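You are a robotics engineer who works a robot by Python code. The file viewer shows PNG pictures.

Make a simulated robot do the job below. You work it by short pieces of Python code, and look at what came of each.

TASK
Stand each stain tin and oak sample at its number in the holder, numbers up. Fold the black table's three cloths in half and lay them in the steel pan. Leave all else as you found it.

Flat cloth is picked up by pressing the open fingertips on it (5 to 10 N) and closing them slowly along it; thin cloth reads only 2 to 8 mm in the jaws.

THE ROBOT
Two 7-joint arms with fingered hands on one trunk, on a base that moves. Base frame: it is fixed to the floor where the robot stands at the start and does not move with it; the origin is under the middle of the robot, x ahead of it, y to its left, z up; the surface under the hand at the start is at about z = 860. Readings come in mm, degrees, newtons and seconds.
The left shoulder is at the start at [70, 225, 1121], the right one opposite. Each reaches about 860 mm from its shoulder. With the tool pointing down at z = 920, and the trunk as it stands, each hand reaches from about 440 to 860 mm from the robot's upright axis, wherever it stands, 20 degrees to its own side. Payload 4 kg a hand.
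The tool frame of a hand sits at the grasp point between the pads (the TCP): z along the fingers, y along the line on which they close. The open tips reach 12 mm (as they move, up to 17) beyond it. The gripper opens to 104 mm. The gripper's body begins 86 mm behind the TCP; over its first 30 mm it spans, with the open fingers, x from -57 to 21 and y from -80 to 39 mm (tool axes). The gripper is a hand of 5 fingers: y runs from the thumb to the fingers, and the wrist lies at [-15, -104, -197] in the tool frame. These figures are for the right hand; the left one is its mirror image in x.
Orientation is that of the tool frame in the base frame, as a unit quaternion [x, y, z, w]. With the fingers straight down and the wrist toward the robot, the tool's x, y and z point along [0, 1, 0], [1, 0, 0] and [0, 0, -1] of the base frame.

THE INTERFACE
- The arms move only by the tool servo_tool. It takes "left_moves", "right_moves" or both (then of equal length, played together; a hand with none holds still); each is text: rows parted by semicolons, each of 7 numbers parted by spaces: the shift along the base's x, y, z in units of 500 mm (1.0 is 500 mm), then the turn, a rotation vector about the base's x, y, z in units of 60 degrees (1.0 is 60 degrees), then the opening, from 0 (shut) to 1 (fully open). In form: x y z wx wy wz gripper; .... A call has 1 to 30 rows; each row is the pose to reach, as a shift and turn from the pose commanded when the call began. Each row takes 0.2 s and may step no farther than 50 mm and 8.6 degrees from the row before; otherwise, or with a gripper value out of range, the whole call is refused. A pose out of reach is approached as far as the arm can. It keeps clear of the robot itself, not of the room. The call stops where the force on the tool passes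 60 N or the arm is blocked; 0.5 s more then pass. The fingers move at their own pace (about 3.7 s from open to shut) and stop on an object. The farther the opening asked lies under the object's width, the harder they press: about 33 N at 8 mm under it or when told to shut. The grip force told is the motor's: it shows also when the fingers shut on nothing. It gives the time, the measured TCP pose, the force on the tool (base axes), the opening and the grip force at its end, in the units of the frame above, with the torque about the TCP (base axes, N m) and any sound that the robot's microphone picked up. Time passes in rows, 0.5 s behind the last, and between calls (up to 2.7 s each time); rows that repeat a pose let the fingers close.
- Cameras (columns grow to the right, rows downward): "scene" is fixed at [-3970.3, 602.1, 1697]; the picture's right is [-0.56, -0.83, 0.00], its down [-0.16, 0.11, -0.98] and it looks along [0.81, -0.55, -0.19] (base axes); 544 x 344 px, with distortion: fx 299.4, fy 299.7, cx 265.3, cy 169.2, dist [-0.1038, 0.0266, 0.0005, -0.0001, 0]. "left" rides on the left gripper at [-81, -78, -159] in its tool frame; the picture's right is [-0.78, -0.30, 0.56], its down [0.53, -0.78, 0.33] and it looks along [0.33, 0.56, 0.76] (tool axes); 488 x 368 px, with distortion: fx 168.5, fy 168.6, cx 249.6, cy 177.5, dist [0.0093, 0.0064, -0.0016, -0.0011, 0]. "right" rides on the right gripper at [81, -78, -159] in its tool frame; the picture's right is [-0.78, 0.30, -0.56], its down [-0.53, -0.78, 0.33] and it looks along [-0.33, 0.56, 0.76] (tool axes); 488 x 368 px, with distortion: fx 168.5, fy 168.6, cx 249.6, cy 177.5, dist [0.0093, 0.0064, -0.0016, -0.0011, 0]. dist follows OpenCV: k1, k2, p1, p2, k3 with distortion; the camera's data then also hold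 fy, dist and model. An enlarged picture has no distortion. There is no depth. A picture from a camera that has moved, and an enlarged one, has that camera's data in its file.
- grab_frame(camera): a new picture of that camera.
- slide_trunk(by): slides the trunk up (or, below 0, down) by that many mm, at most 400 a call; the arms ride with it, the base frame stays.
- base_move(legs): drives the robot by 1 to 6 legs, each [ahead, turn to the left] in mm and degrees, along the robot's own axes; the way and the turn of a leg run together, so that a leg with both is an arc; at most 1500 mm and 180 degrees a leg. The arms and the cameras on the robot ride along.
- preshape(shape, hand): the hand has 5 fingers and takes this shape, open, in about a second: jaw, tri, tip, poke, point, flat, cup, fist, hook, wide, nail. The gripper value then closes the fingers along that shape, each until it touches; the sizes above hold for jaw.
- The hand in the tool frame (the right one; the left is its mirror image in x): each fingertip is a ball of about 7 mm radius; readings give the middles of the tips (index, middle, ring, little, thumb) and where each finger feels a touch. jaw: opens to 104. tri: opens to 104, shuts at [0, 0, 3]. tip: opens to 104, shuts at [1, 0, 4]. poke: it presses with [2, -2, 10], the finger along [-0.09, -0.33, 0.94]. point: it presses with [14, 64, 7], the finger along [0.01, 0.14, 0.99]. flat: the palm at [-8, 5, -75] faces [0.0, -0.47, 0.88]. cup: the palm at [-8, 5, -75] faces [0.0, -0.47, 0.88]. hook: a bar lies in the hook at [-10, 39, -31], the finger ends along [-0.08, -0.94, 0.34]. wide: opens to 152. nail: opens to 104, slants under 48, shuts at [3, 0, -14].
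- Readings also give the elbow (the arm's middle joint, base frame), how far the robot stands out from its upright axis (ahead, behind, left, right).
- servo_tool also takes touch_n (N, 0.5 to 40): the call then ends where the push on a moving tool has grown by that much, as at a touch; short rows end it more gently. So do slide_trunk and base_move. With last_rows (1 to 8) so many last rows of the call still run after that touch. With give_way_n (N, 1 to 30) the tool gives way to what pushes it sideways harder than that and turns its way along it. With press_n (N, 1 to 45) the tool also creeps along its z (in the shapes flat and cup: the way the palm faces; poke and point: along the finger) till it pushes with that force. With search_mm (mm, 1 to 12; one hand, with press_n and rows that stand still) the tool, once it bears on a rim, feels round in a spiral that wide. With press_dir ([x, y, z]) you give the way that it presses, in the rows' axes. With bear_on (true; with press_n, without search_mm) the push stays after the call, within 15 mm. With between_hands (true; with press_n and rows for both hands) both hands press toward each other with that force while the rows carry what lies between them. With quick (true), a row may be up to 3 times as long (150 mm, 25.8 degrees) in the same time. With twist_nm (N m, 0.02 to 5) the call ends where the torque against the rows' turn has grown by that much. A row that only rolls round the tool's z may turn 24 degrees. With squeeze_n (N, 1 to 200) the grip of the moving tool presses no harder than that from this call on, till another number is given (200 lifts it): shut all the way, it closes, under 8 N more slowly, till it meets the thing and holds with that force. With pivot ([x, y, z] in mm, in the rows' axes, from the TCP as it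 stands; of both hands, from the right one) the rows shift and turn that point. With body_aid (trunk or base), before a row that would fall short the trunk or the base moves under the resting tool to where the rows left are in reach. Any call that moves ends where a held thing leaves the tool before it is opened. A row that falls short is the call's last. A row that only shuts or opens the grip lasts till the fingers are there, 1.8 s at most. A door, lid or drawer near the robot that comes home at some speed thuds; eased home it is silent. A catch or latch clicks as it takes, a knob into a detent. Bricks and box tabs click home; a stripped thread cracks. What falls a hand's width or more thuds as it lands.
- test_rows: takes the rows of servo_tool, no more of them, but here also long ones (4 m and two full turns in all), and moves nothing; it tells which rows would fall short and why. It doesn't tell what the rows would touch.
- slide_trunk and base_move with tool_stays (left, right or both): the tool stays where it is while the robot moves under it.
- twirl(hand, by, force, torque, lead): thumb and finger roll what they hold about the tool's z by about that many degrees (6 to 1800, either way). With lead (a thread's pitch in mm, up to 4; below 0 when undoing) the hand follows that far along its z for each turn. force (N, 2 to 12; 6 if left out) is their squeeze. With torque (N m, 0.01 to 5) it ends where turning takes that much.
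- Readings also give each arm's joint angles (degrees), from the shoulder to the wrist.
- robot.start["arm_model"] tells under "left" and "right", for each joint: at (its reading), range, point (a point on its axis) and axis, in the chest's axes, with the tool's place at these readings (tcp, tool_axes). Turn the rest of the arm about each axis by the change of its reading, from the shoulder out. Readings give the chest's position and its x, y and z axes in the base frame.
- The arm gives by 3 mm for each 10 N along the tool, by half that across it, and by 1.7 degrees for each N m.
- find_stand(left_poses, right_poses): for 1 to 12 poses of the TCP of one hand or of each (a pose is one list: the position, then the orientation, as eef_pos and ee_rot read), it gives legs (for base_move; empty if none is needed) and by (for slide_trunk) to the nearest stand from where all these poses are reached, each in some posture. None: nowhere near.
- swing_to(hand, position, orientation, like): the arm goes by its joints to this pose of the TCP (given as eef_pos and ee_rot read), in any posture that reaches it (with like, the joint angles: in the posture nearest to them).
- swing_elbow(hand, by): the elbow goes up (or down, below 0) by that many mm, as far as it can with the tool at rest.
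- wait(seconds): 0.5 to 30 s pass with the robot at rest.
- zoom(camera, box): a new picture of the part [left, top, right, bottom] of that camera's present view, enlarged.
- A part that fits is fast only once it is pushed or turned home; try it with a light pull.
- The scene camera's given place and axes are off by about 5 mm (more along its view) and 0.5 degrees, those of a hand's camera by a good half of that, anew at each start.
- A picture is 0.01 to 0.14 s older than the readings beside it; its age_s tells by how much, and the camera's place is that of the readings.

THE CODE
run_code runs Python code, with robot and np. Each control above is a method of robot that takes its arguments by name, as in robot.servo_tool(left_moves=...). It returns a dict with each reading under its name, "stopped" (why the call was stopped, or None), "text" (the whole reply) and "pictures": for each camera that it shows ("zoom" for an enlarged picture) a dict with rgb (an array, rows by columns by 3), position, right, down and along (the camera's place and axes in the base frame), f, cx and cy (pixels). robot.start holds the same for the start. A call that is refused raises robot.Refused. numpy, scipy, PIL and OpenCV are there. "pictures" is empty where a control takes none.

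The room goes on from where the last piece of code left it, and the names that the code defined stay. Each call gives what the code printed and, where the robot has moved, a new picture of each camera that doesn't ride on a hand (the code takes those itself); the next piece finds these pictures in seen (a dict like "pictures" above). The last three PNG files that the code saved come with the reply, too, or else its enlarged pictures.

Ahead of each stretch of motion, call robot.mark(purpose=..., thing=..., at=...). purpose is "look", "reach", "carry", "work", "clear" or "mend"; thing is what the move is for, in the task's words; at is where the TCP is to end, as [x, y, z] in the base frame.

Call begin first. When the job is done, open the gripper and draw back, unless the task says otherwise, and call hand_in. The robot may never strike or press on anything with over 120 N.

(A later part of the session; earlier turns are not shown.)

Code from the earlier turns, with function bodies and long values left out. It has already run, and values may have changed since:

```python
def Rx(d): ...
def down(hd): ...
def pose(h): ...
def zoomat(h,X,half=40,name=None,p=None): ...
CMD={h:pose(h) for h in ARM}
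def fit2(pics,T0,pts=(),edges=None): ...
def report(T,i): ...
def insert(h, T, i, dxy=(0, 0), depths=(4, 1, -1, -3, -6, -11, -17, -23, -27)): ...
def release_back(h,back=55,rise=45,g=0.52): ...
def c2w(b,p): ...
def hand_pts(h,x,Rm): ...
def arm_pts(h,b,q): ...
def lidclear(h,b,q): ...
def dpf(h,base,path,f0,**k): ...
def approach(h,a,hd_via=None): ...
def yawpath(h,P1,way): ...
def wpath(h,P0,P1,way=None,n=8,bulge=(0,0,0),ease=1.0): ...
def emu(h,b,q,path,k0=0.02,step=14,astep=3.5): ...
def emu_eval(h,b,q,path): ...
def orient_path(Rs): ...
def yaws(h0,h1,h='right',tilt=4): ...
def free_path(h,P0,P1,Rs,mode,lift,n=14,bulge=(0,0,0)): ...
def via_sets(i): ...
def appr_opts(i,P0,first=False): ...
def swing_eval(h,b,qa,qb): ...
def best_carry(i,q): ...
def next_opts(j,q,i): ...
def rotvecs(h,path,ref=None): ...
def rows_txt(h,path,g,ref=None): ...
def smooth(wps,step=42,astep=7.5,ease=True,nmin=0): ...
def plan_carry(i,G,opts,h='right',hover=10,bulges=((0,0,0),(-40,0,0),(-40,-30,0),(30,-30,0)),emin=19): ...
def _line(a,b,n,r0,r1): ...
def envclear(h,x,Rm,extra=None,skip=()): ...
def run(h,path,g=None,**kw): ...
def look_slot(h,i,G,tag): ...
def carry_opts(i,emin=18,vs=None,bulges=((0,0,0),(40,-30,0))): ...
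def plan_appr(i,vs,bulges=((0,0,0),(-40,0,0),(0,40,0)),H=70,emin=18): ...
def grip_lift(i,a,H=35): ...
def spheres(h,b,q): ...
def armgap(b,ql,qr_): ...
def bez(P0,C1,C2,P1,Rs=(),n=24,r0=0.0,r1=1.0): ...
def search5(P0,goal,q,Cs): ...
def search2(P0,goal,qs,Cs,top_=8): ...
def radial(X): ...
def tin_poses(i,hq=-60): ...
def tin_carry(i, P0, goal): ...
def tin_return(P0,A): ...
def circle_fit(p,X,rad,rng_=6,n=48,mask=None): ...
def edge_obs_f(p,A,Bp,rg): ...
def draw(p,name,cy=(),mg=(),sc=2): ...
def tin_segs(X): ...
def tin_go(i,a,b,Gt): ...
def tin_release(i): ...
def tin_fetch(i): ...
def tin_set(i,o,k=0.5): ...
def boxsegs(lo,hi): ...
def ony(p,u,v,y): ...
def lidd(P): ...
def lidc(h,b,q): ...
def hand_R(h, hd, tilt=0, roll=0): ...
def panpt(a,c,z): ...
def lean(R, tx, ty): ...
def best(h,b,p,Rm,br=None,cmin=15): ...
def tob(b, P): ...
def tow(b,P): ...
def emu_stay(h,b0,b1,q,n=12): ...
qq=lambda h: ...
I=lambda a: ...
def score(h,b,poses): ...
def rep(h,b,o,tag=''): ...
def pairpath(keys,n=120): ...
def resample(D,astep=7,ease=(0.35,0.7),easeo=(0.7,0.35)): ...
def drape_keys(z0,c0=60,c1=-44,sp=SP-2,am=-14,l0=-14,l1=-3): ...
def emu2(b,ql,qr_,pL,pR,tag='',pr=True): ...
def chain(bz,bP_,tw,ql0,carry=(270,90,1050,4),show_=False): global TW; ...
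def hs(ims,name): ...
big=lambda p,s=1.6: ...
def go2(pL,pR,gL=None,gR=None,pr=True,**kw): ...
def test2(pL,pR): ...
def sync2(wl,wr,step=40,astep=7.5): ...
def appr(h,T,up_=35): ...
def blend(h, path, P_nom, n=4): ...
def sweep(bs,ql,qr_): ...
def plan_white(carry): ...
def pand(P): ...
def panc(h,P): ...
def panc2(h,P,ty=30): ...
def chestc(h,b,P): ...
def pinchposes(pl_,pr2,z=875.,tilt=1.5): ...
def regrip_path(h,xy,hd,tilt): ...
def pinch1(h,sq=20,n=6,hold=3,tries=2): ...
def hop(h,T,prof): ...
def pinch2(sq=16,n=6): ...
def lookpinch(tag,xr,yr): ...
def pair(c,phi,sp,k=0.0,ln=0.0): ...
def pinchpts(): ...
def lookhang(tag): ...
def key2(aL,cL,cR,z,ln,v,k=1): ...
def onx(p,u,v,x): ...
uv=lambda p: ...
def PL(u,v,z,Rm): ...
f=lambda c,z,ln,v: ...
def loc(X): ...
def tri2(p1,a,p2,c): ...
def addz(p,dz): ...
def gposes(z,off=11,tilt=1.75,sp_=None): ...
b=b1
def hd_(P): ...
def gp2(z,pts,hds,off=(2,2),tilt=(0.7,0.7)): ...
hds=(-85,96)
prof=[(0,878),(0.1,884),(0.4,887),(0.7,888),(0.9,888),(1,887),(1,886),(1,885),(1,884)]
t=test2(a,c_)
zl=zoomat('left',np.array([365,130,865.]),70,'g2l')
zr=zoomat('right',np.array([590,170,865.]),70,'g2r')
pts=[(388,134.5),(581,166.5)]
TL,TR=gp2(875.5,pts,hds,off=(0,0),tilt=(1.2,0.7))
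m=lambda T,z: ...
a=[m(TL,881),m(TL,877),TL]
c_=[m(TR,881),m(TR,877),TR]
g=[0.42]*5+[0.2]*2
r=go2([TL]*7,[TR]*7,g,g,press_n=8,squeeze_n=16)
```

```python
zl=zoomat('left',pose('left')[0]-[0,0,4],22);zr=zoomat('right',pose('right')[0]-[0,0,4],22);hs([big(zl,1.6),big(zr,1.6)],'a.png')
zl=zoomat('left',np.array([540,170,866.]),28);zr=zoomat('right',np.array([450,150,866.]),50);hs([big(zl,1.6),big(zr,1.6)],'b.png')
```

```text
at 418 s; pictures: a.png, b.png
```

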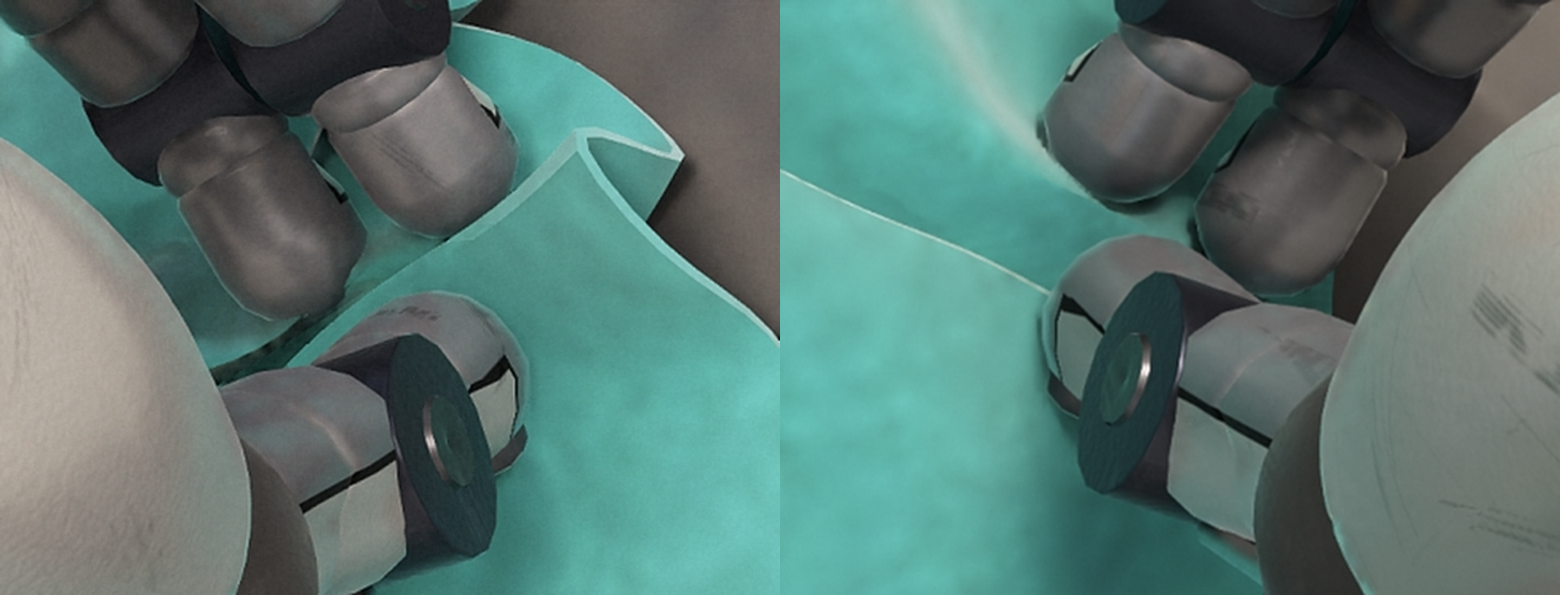

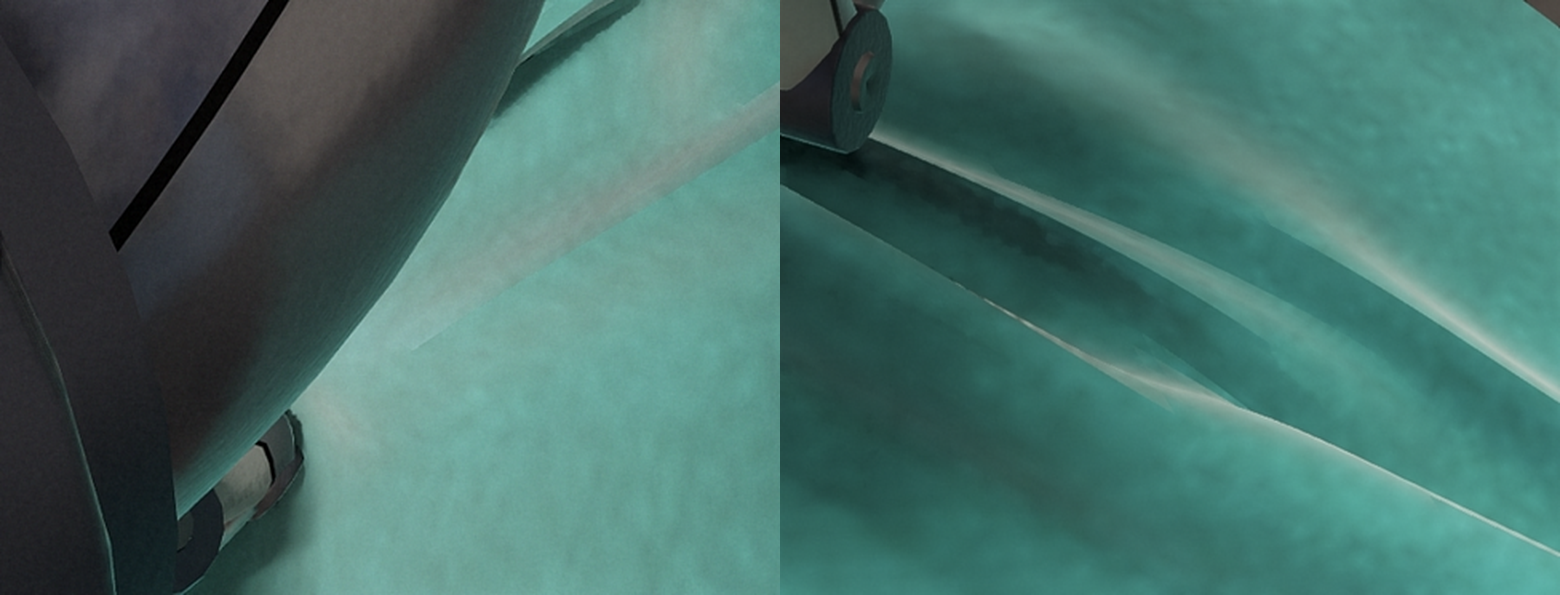

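```python
L,R=CMD['left'],CMD['right']
zs=(6,14,20,22,22)
a=[(L[0]+[0,0,z],down(-85)@Rx(-0.7)) for z in zs];c_=[(R[0]+[0,0,z],down(96)@Rx(-0.7)) for z in zs];g=[0.2,0.2,0.4,0.4,0.4]
robot.mark(purpose='mend',thing='green cloth',at=a[-1][0].tolist())
r=go2(a,c_,g,g)
lookpinch('g4',(320,640),(0,310))
zl=zoomat('left',np.array([375,125,866.]),40,'g4l');zr=zoomat('right',np.array([585,172,866.]),40,'g4r');hs([big(zl,1.6),big(zr,1.6)],'b.png')
```

```text
left pos [388.5, 133.7, 888.7] F [-0.6, 1.0, 0.6] gap 40.5 gf 0.1 q [58.6, -6.7, -87.3, 65.2, 83.6, -52.8, -42.7] elb [194.0, 473.0, 1134.0]
right pos [581.3, 167.9, 887.0] F [0.6, -0.9, -2.5] gap 41.0 gf 0.0 q [41.7, 28.4, -26.5, 57.5, 74.0, -79.5, -74.3] elb [322.0, -57.0, 1094.0]
t 419.8 base [-71.5, 192.9, 20.9] chest [-71.6, 192.9, 1302.5] stopped None
["left joints allow a turn about the tool's z of: [30.0, -90.0]", "right joints allow a turn about the tool's z of: [110.0, -40.0]", 'stops so far: 1']
left [[-8.6, 26.6, 3.7], [9.3, 26.6, 4.4], [1.0, -28.3, 3.1]] [[382.1, 106.5, 885.2], [399.9, 107.9, 884.5], [387.2, 162.0, 885.4]]
right [[7.2, 28.2, 4.3], [-10.5, 27.9, 3.4], [0.2, -29.3, 2.8]] [[571.0, 195.2, 883.0], [588.6, 196.8, 883.8], [584.4, 138.8, 883.9]]
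at 420 s; pictures: scene, c.png, a.png, b.png
```

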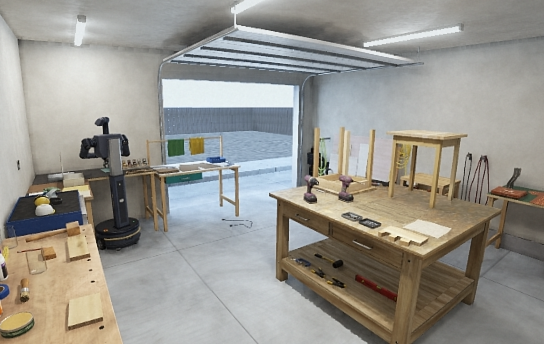

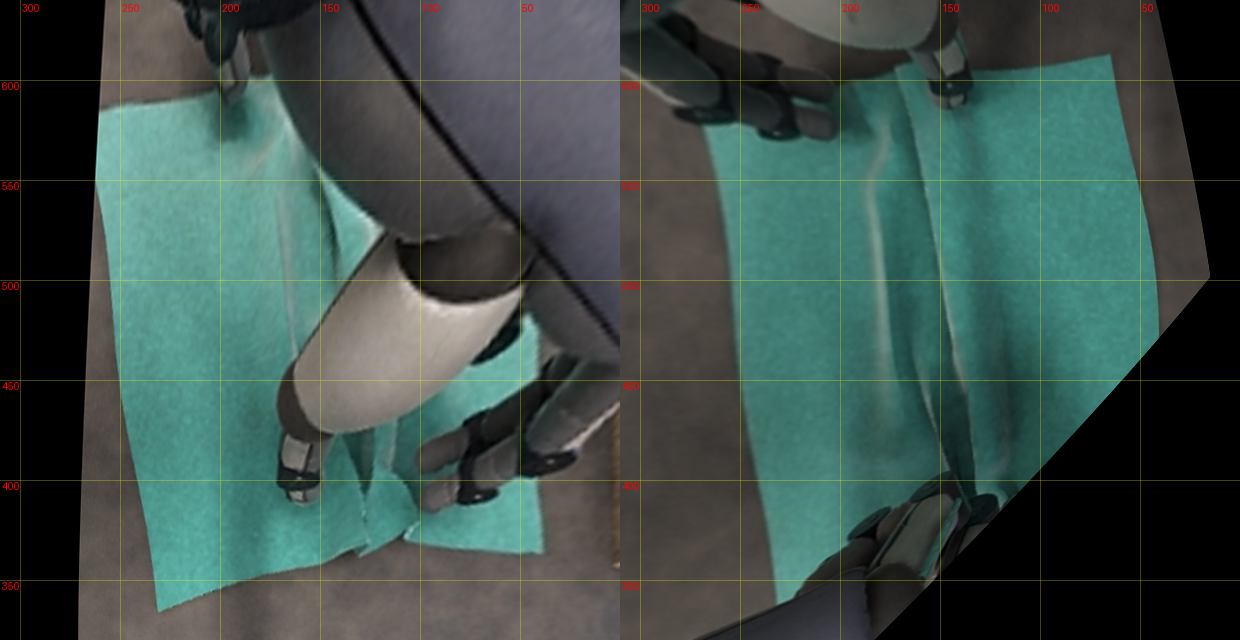

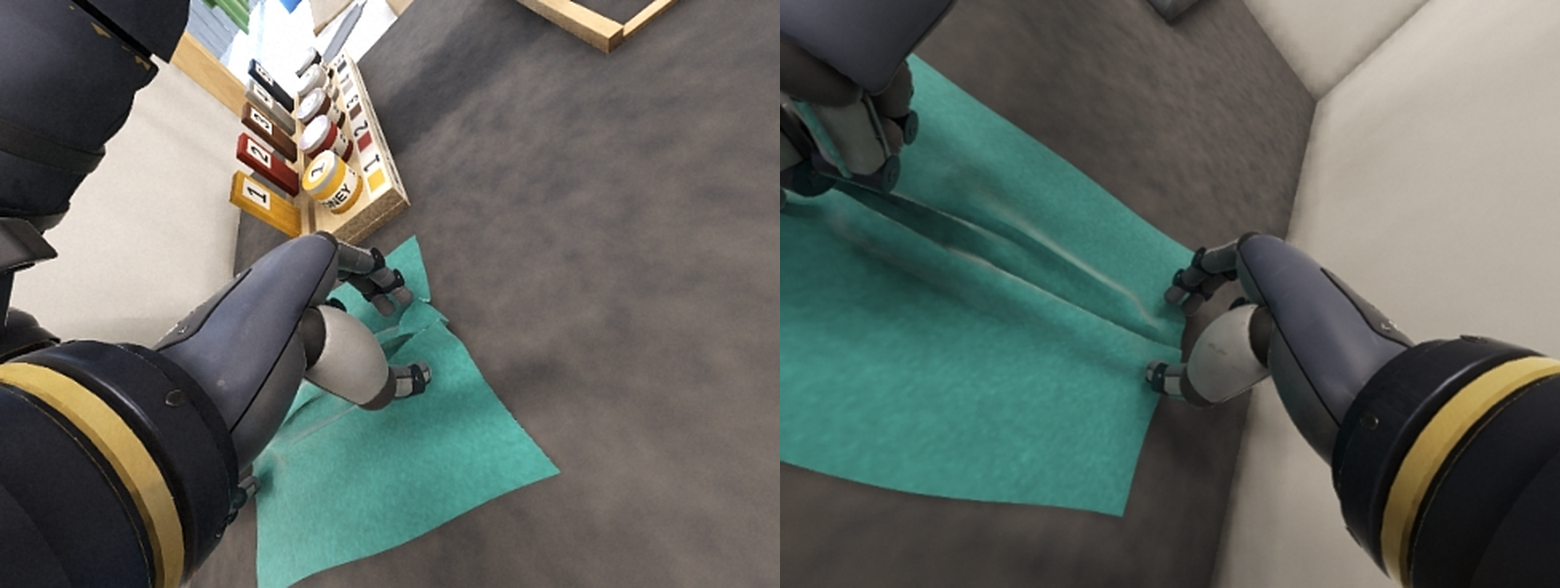

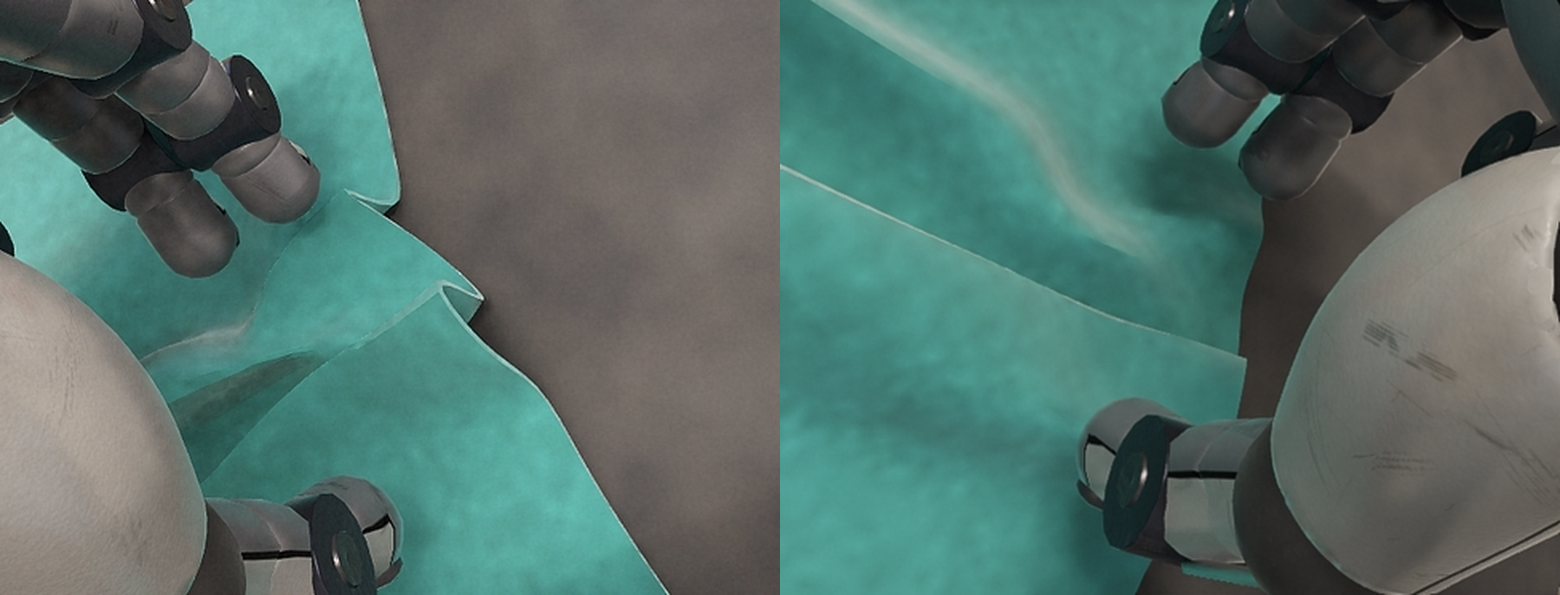

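```python
dv=np.array([np.cos(np.radians(98)),np.sin(np.radians(98)),0])
RL_=down(-84)@Rx(4);RR_=down(97)@Rx(4);ft=np.array([0,21,3.8])
TL=(np.array([374,203,873.])-RL_@ft,RL_);TR=(np.array([563,238,873.])-RR_@ft,RR_)
prof=[(0.12,893),(0.4,895),(0.7,894),(0.92,889),(1,882),(1,TL[0][2])]
a=hop('left',TL,prof);c_=hop('right',TR,prof)
ss=np.array([0,0,0,0.06,0.2,0.38,0.56,0.74,0.9,1]);dl=[(TL[0]+dv*60*s,RL_) for s in ss];dr_=[(TR[0]+dv*53*s,RR_) for s in ss]
q1,q2=emu2(b,qq('left'),qq('right'),a+dl,c_+dr_,'');t=test2(a+dl,c_+dr_);print(t)
if t.startswith('every'):
    robot.mark(purpose='mend',thing='green cloth',at=dl[-1][0].tolist())
    r=go2(a,c_,0.3,0.3,pr=False)
    r=go2(dl,dr_,0.3,0.3,press_n=4)
    lookpinch('g5',(300,640),(0,350))
```

```text
left err 0.2 mg 18 cl 73 lid 74 q [60, 15, -88, 82, 85, -55, -45] elb [153, 590, 1141]
 right err 0.3 mg 36 cl 41 lid 532 q [45, 18, -34, 57, 65, -76, -64] elb [328, 6, 1091]
   gap 88 min j4 [68, 57] min j2 [-5, 18]
every row is in reach
left pos [362.6, 283.0, 874.7] F [-0.8, 1.2, 3.4] gap 32.1 gf 0.2 q [59.1, 14.7, -87.1, 81.6, 84.2, -55.8, -45.3] elb [151.0, 588.0, 1137.0]
right pos [558.3, 265.9, 873.7] F [0.7, -5.5, 5.6] gap 31.9 gf 0.0 q [44.9, 18.1, -33.5, 56.2, 64.2, -75.3, -64.3] elb [327.0, 6.0, 1090.0]
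t 424.0 base [-71.5, 192.9, 20.9] chest [-72.4, 192.2, 1302.7] stopped None
["left joints allow a turn about the tool's z of: [90.0, -140.0]", "right joints allow a turn about the tool's z of: [150.0, -30.0]", 'stops so far: 1']
left [[-9.2, 22.3, 4.5], [8.8, 23.1, 4.2], [-0.5, -23.7, 3.2]] [[355.7, 260.2, 868.6], [373.7, 261.3, 868.8], [359.6, 306.7, 873.2]]
right [[9.2, 22.5, 3.6], [-8.8, 23.2, 4.4], [-0.3, -24.1, 2.6]] [[546.6, 286.8, 868.4], [564.3, 289.6, 867.6], [561.5, 241.9, 872.9]]
at 424 s; pictures: scene, b.png, c.png, a.png
```

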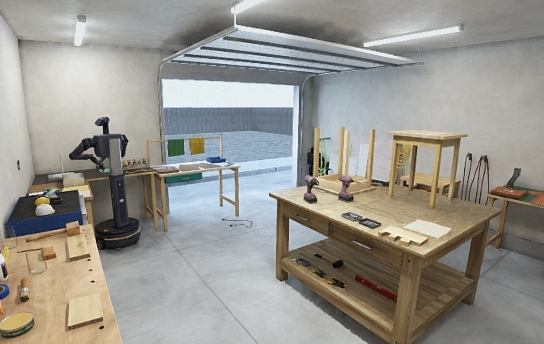

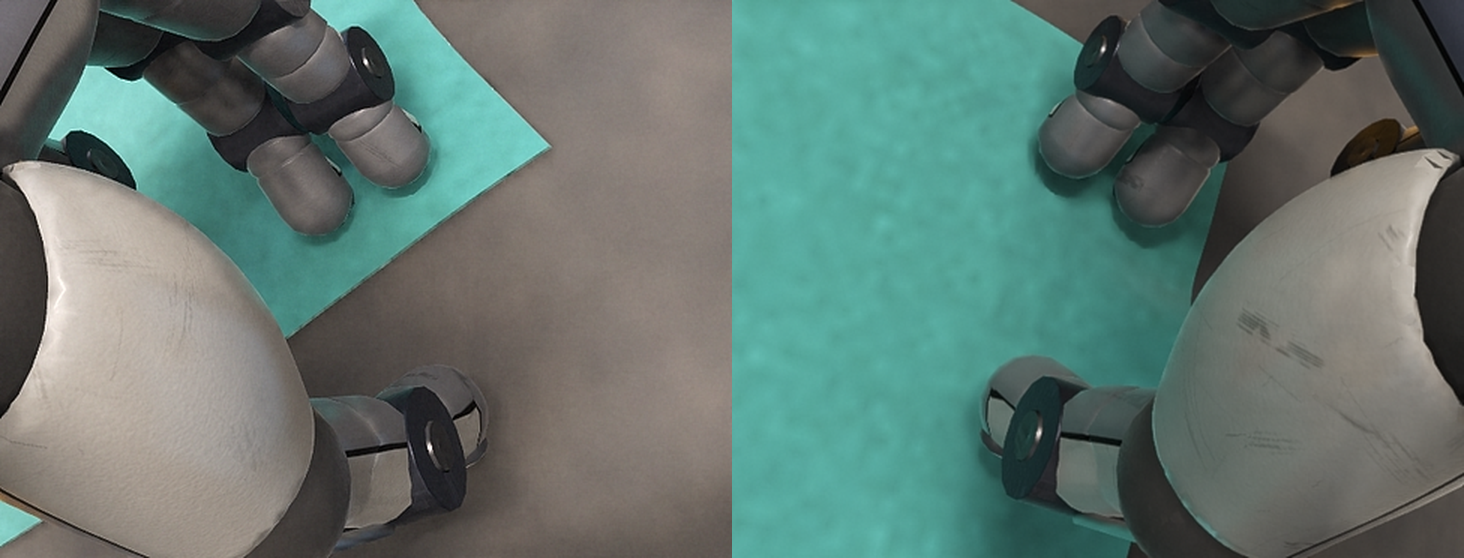

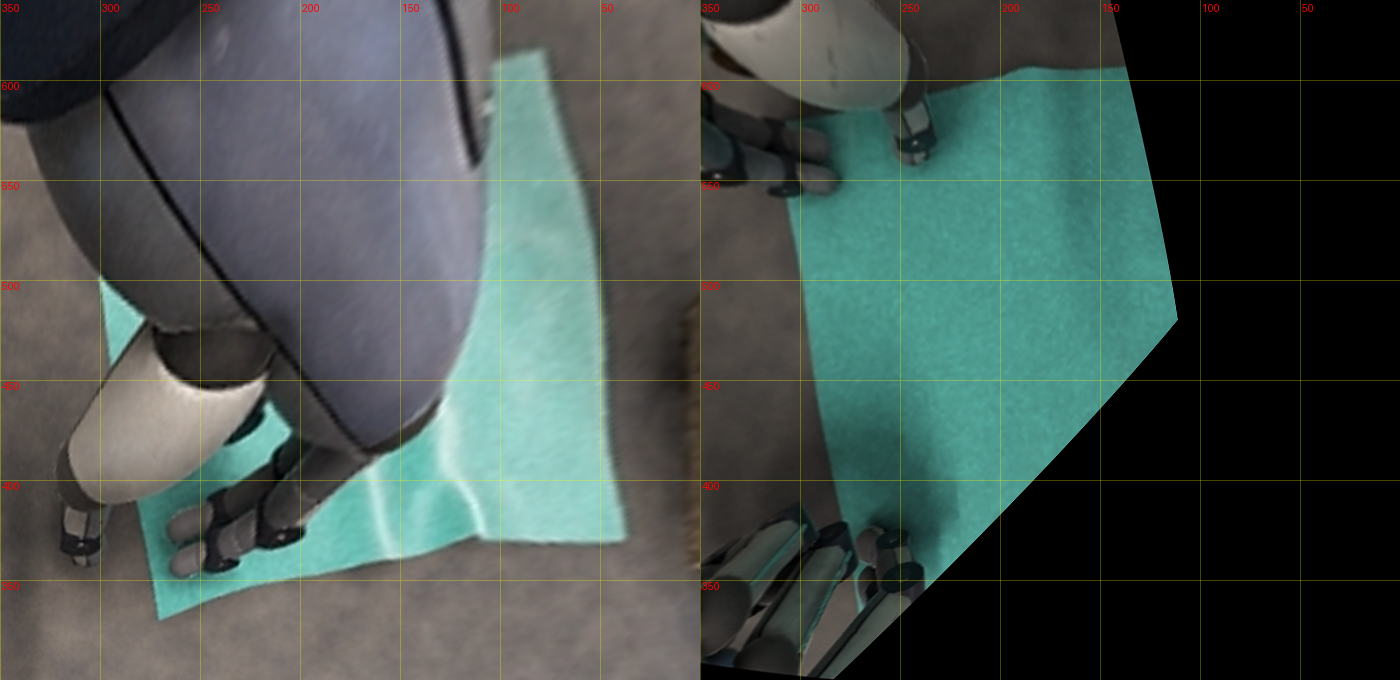

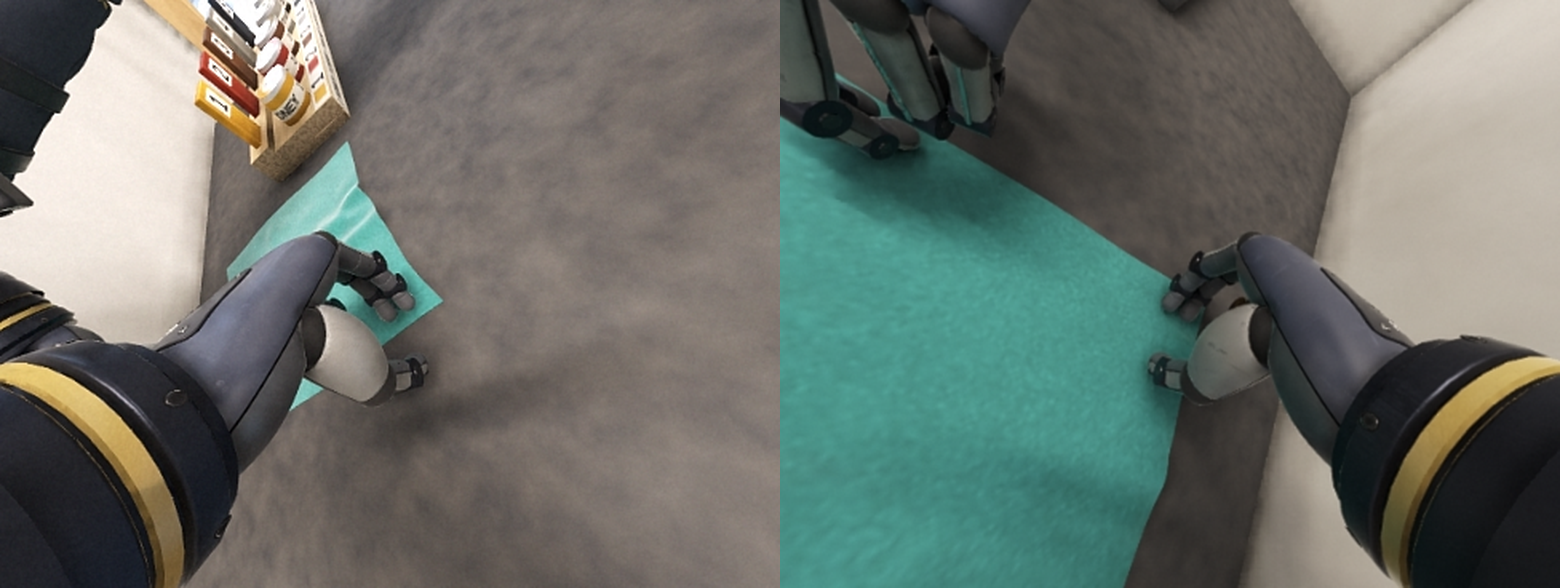

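```python
pts=[(385,162),(574,192)];hds=(-82,98)
TL,TR=gp2(890,pts,hds,off=(0,0))
prof=[(0,881),(0.08,889),(0.3,894),(0.58,895),(0.82,894),(0.96,892),(1,890)]
a=hop('left',TL,prof);c_=hop('right',TR,prof);t=test2(a,c_);print(t)
robot.mark(purpose='reach',thing='green cloth',at=TL[0].tolist())
r=go2(a,c_,[0.3]+[0.5]*6,[0.3]+[0.5]*6)
lookpinch('g6',(300,640),(0,350))
zl=zoomat('left',np.array([375,145,864.]),50,'g6l');zr=zoomat('right',np.array([585,192,864.]),50,'g6r');hs([big(zl,1.6),big(zr,1.6)],'b.png')
```

```text
every row is in reach
left pos [385.3, 163.0, 889.4] F [-0.4, 2.7, 0.5] gap 50.8 gf 0.1 q [58.4, -1.3, -86.9, 71.4, 81.1, -52.2, -38.4] elb [186.0, 502.9, 1131.0]
right pos [573.3, 193.9, 886.5] F [-1.4, -1.4, -0.7] gap 52.7 gf 0.0 q [42.2, 25.8, -27.2, 57.5, 72.6, -79.6, -73.8] elb [323.0, -42.0, 1092.0]
t 426.0 base [-71.5, 192.9, 20.9] chest [-71.6, 193.1, 1302.8] stopped None
["left joints allow a turn about the tool's z of: [40.0, -100.0]", "right joints allow a turn about the tool's z of: [120.0, -40.0]", 'stops so far: 1']
left [[-9.3, 33.0, 3.7], [8.0, 33.0, 3.5], [0.4, -34.1, 2.8]] [[380.6, 129.0, 885.9], [397.7, 131.4, 886.1], [381.1, 196.8, 886.4]]
right [[9.1, 32.5, 3.2], [-8.9, 33.1, 3.6], [0.4, -34.2, 2.7]] [[559.6, 224.8, 883.8], [577.3, 228.0, 883.3], [577.8, 160.0, 883.3]]
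at 426 s; pictures: scene, c.png, a.png, b.png
```

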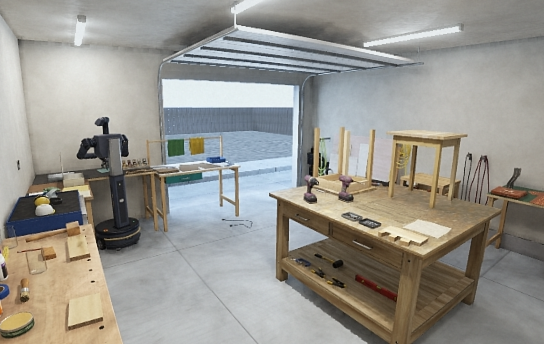

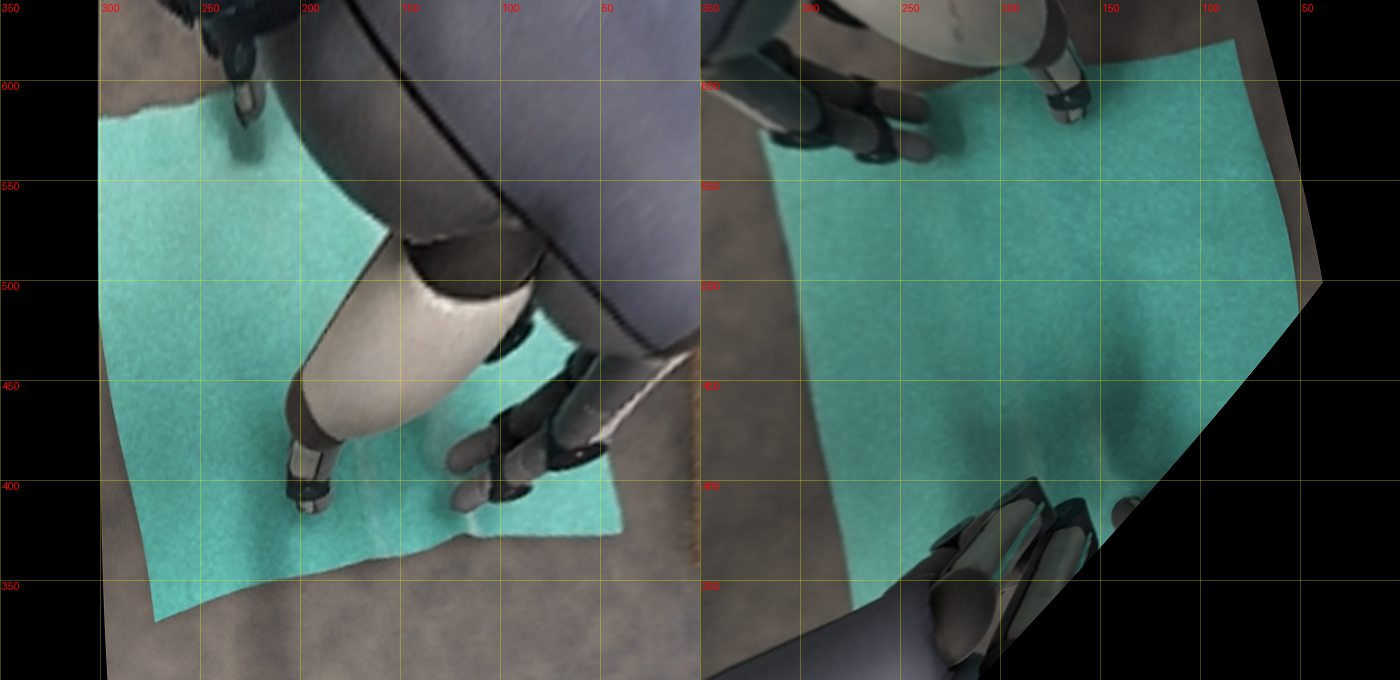

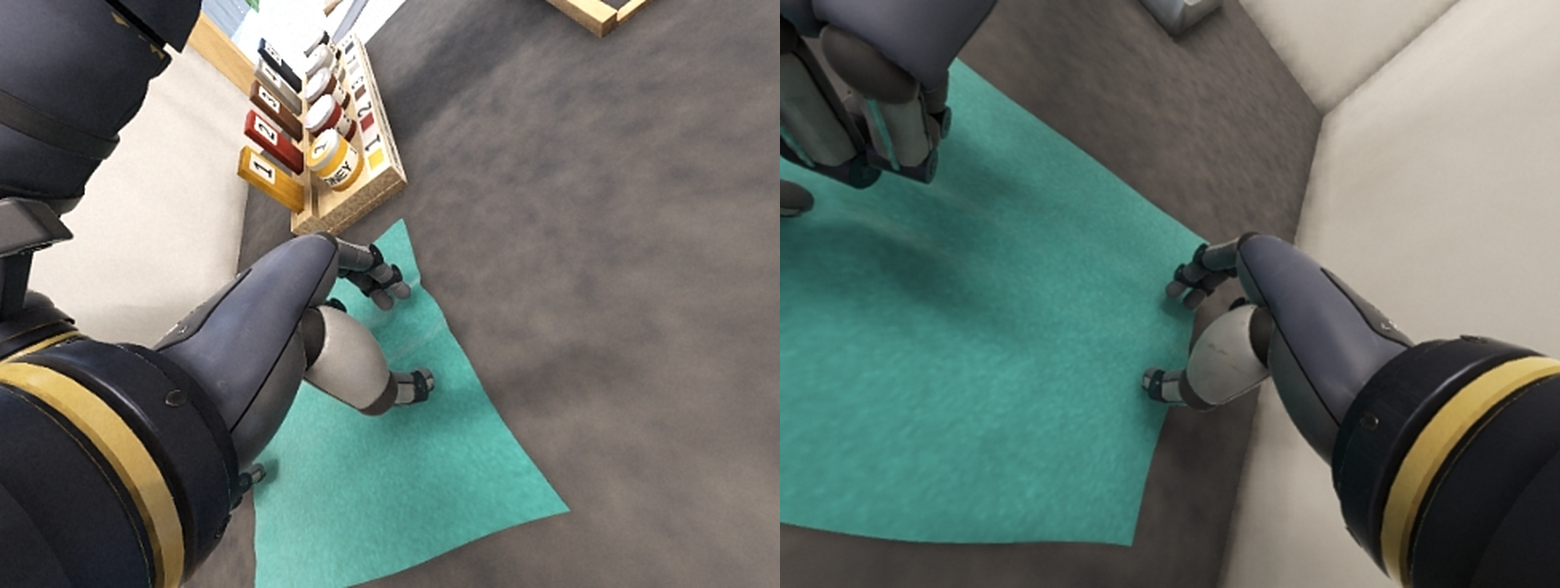

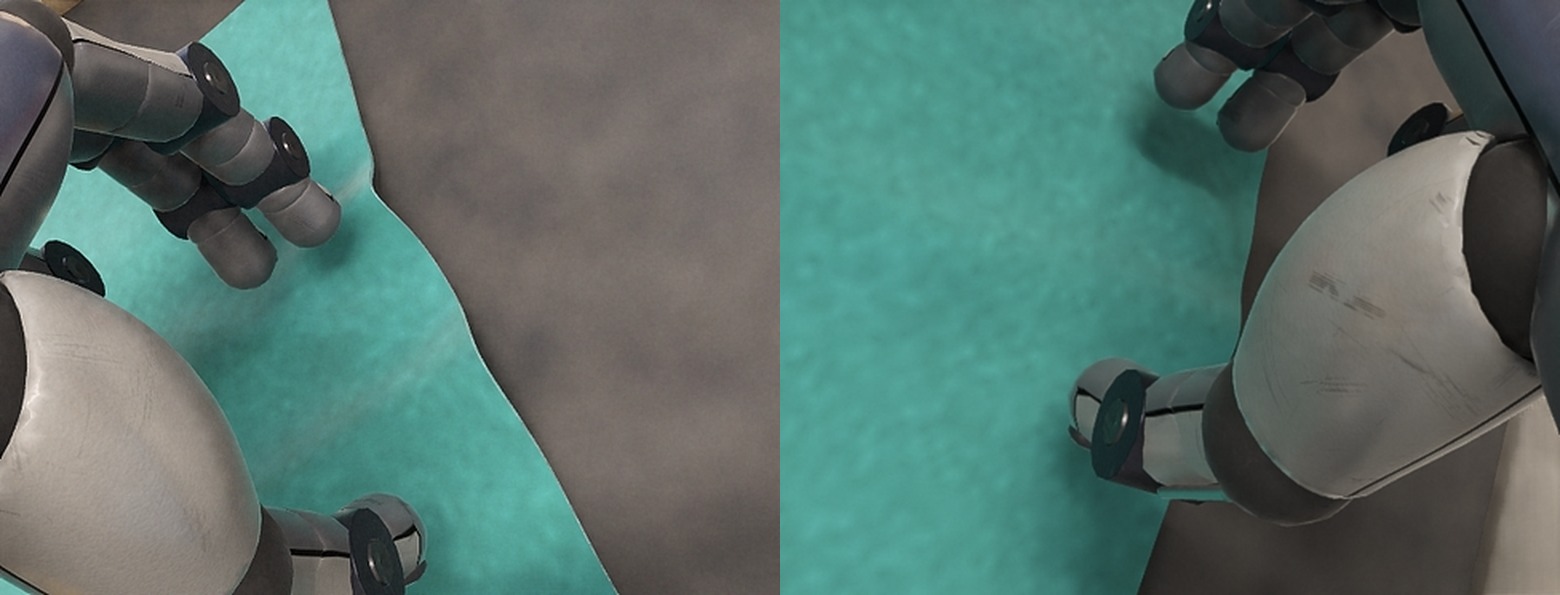

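```python
pts=[(389,157),(575.5,193)];hds=(-80,101)
TL,TR=gp2(875.5,pts,hds,off=(0,0),tilt=(0.7,0.6))
mid=lambda h,T,w,z:(np.r_[(CMD[h][0]*w+T[0]*(1-w))[:2],z],T[1])
a=[mid('left',TL,0.4,885),mid('left',TL,0,879),TL];c_=[mid('right',TR,0.4,885),mid('right',TR,0,879),TR]
robot.mark(purpose='work',thing='green cloth',at=TL[0].tolist())
r=go2(a,c_,0.5,0.5,pr=False)
g=[0.5]*5+[0]*3
r=go2([TL]*8,[TR]*8,g,g,press_n=7,squeeze_n=15)
lookpinch('g7',(300,640),(0,350))
```

```text
left pos [390.2, 155.9, 872.8] F [1.5, 1.8, 10.4] gap 2.2 gf 15.1 q [56.5, -2.9, -86.8, 67.6, 80.0, -49.9, -38.8] elb [183.0, 492.0, 1122.0]
right pos [574.3, 194.6, 870.9] F [-0.9, -5.1, 8.1] gap 3.2 gf 14.6 q [43.7, 24.0, -28.0, 51.6, 72.8, -79.5, -79.6] elb [328.0, -30.0, 1095.0]
t 431.5 base [-71.5, 192.9, 20.9] chest [-73.5, 192.3, 1302.8] stopped None
['left_mean force: [-0.15, 1.6, 6.43]', 'right_mean force: [-0.54, -2.29, 6.6]', "left joints allow a turn about the tool's z of: [30.0, -90.0]", "right joints allow a turn about the tool's z of: [120.0, -30.0]", 'stops so far: 1']
left [[-8.7, 2.3, 2.9], [8.4, -4.8, 1.8], [-2.7, -11.2, 0.8]] [[382.0, 152.1, 869.9], [397.7, 162.0, 870.9], [385.6, 166.5, 871.8]]
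right [[8.3, -1.6, 3.0], [-8.5, 1.1, -0.6], [0.6, -12.5, 2.1]] [[566.5, 191.4, 867.9], [582.4, 197.3, 871.5], [576.1, 182.2, 868.7]]
at 431 s; pictures: scene, b.png, c.png, a.png
```

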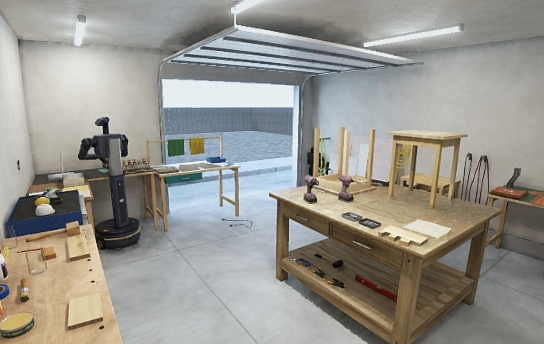

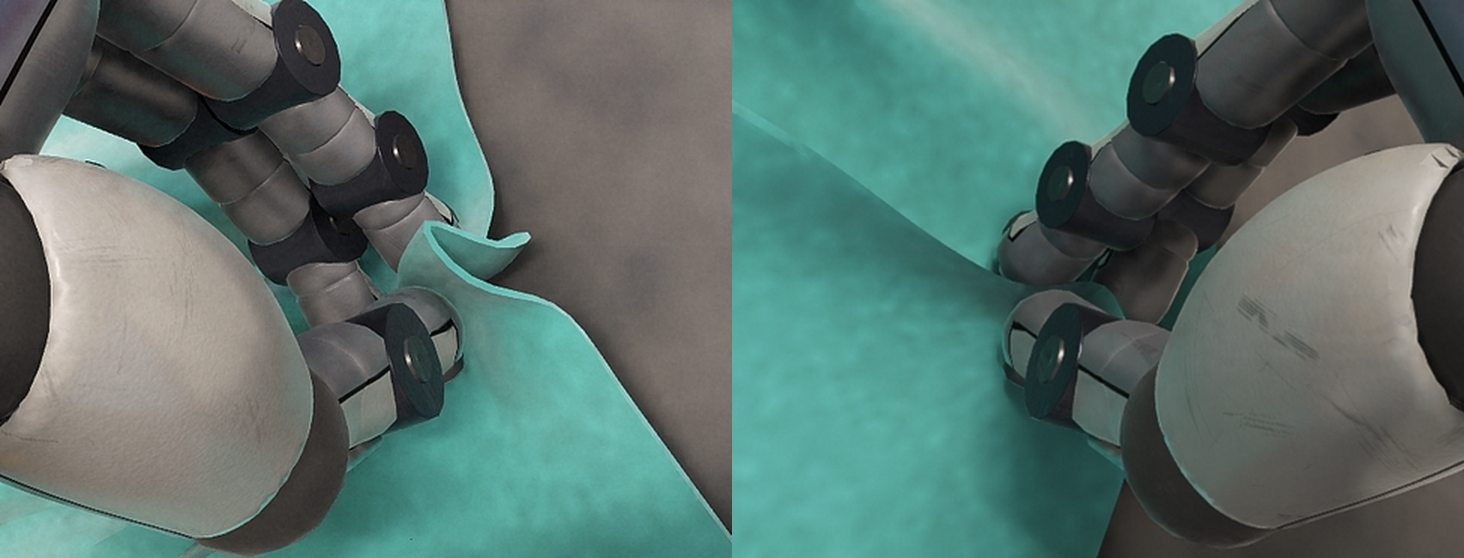

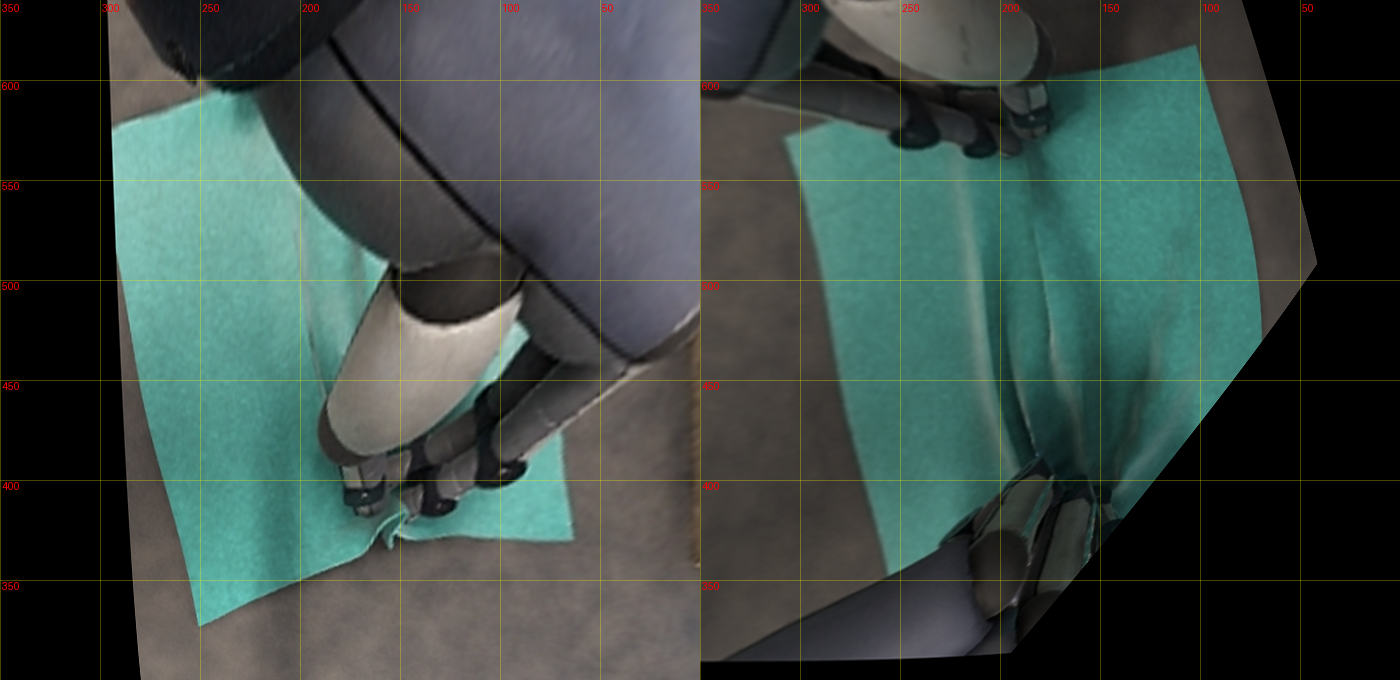

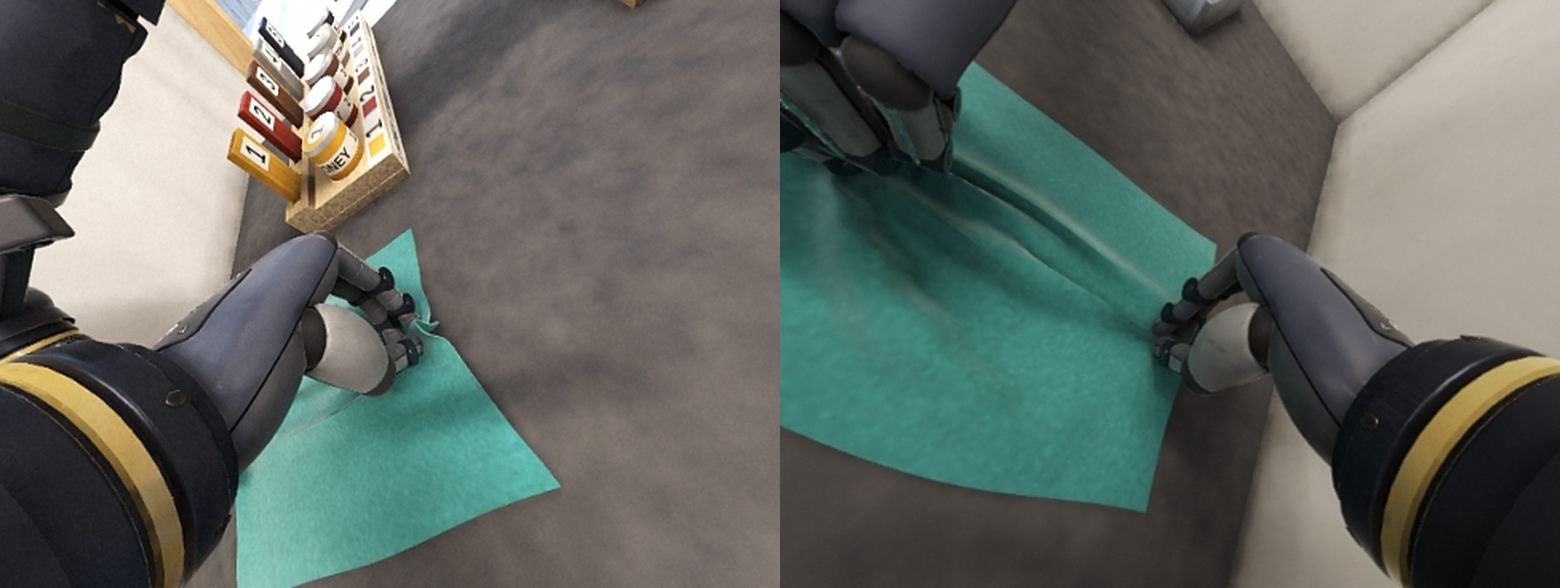

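```python
L,R=CMD['left'],CMD['right'];u=(R[0]-L[0]);u[2]=0;u/=np.linalg.norm(u)
zs=(3,8,15,24,35,46,52)
a=[(L[0]+[0,0,z]+u*min(z,20)/20*1.5,L[1]) for z in zs];c_=[(R[0]+[0,0,z+2]-u*min(z,20)/20*1.5,R[1]) for z in zs]
robot.mark(purpose='work',thing='green cloth',at=a[-1][0].tolist())
r=go2(a,c_,0,0)
lookpinch('g8',(300,640),(0,350))
```

```text
left pos [391.5, 158.0, 919.0] F [0.6, 1.4, -0.5] gap 0.8 gf 14.8 q [60.3, -1.3, -84.8, 73.9, 79.7, -54.1, -33.3] elb [191.0, 505.0, 1141.0]
right pos [573.5, 194.0, 920.1] F [-0.7, -2.6, 0.9] gap 1.1 gf 14.9 q [44.3, 26.8, -27.0, 60.3, 73.4, -84.3, -72.8] elb [331.0, -44.0, 1102.0]
t 433.3 base [-71.5, 192.9, 20.9] chest [-71.6, 192.9, 1302.7] stopped None
["left joints allow a turn about the tool's z of: [40.0, -100.0]", "right joints allow a turn about the tool's z of: [120.0, -40.0]", 'stops so far: 1']
left [[-8.7, 2.3, 2.9], [8.9, -7.2, 1.3], [-1.4, -8.9, 0.7]] [[383.3, 154.2, 916.2], [399.0, 166.6, 917.6], [388.6, 166.5, 918.2]]
right [[7.9, 0.4, 2.3], [-10.6, 0.2, 1.3], [1.0, -11.8, 2.3]] [[565.7, 192.9, 917.8], [583.9, 196.3, 918.8], [574.8, 182.3, 917.7]]
at 433 s; pictures: scene, b.png, c.png, a.png
```

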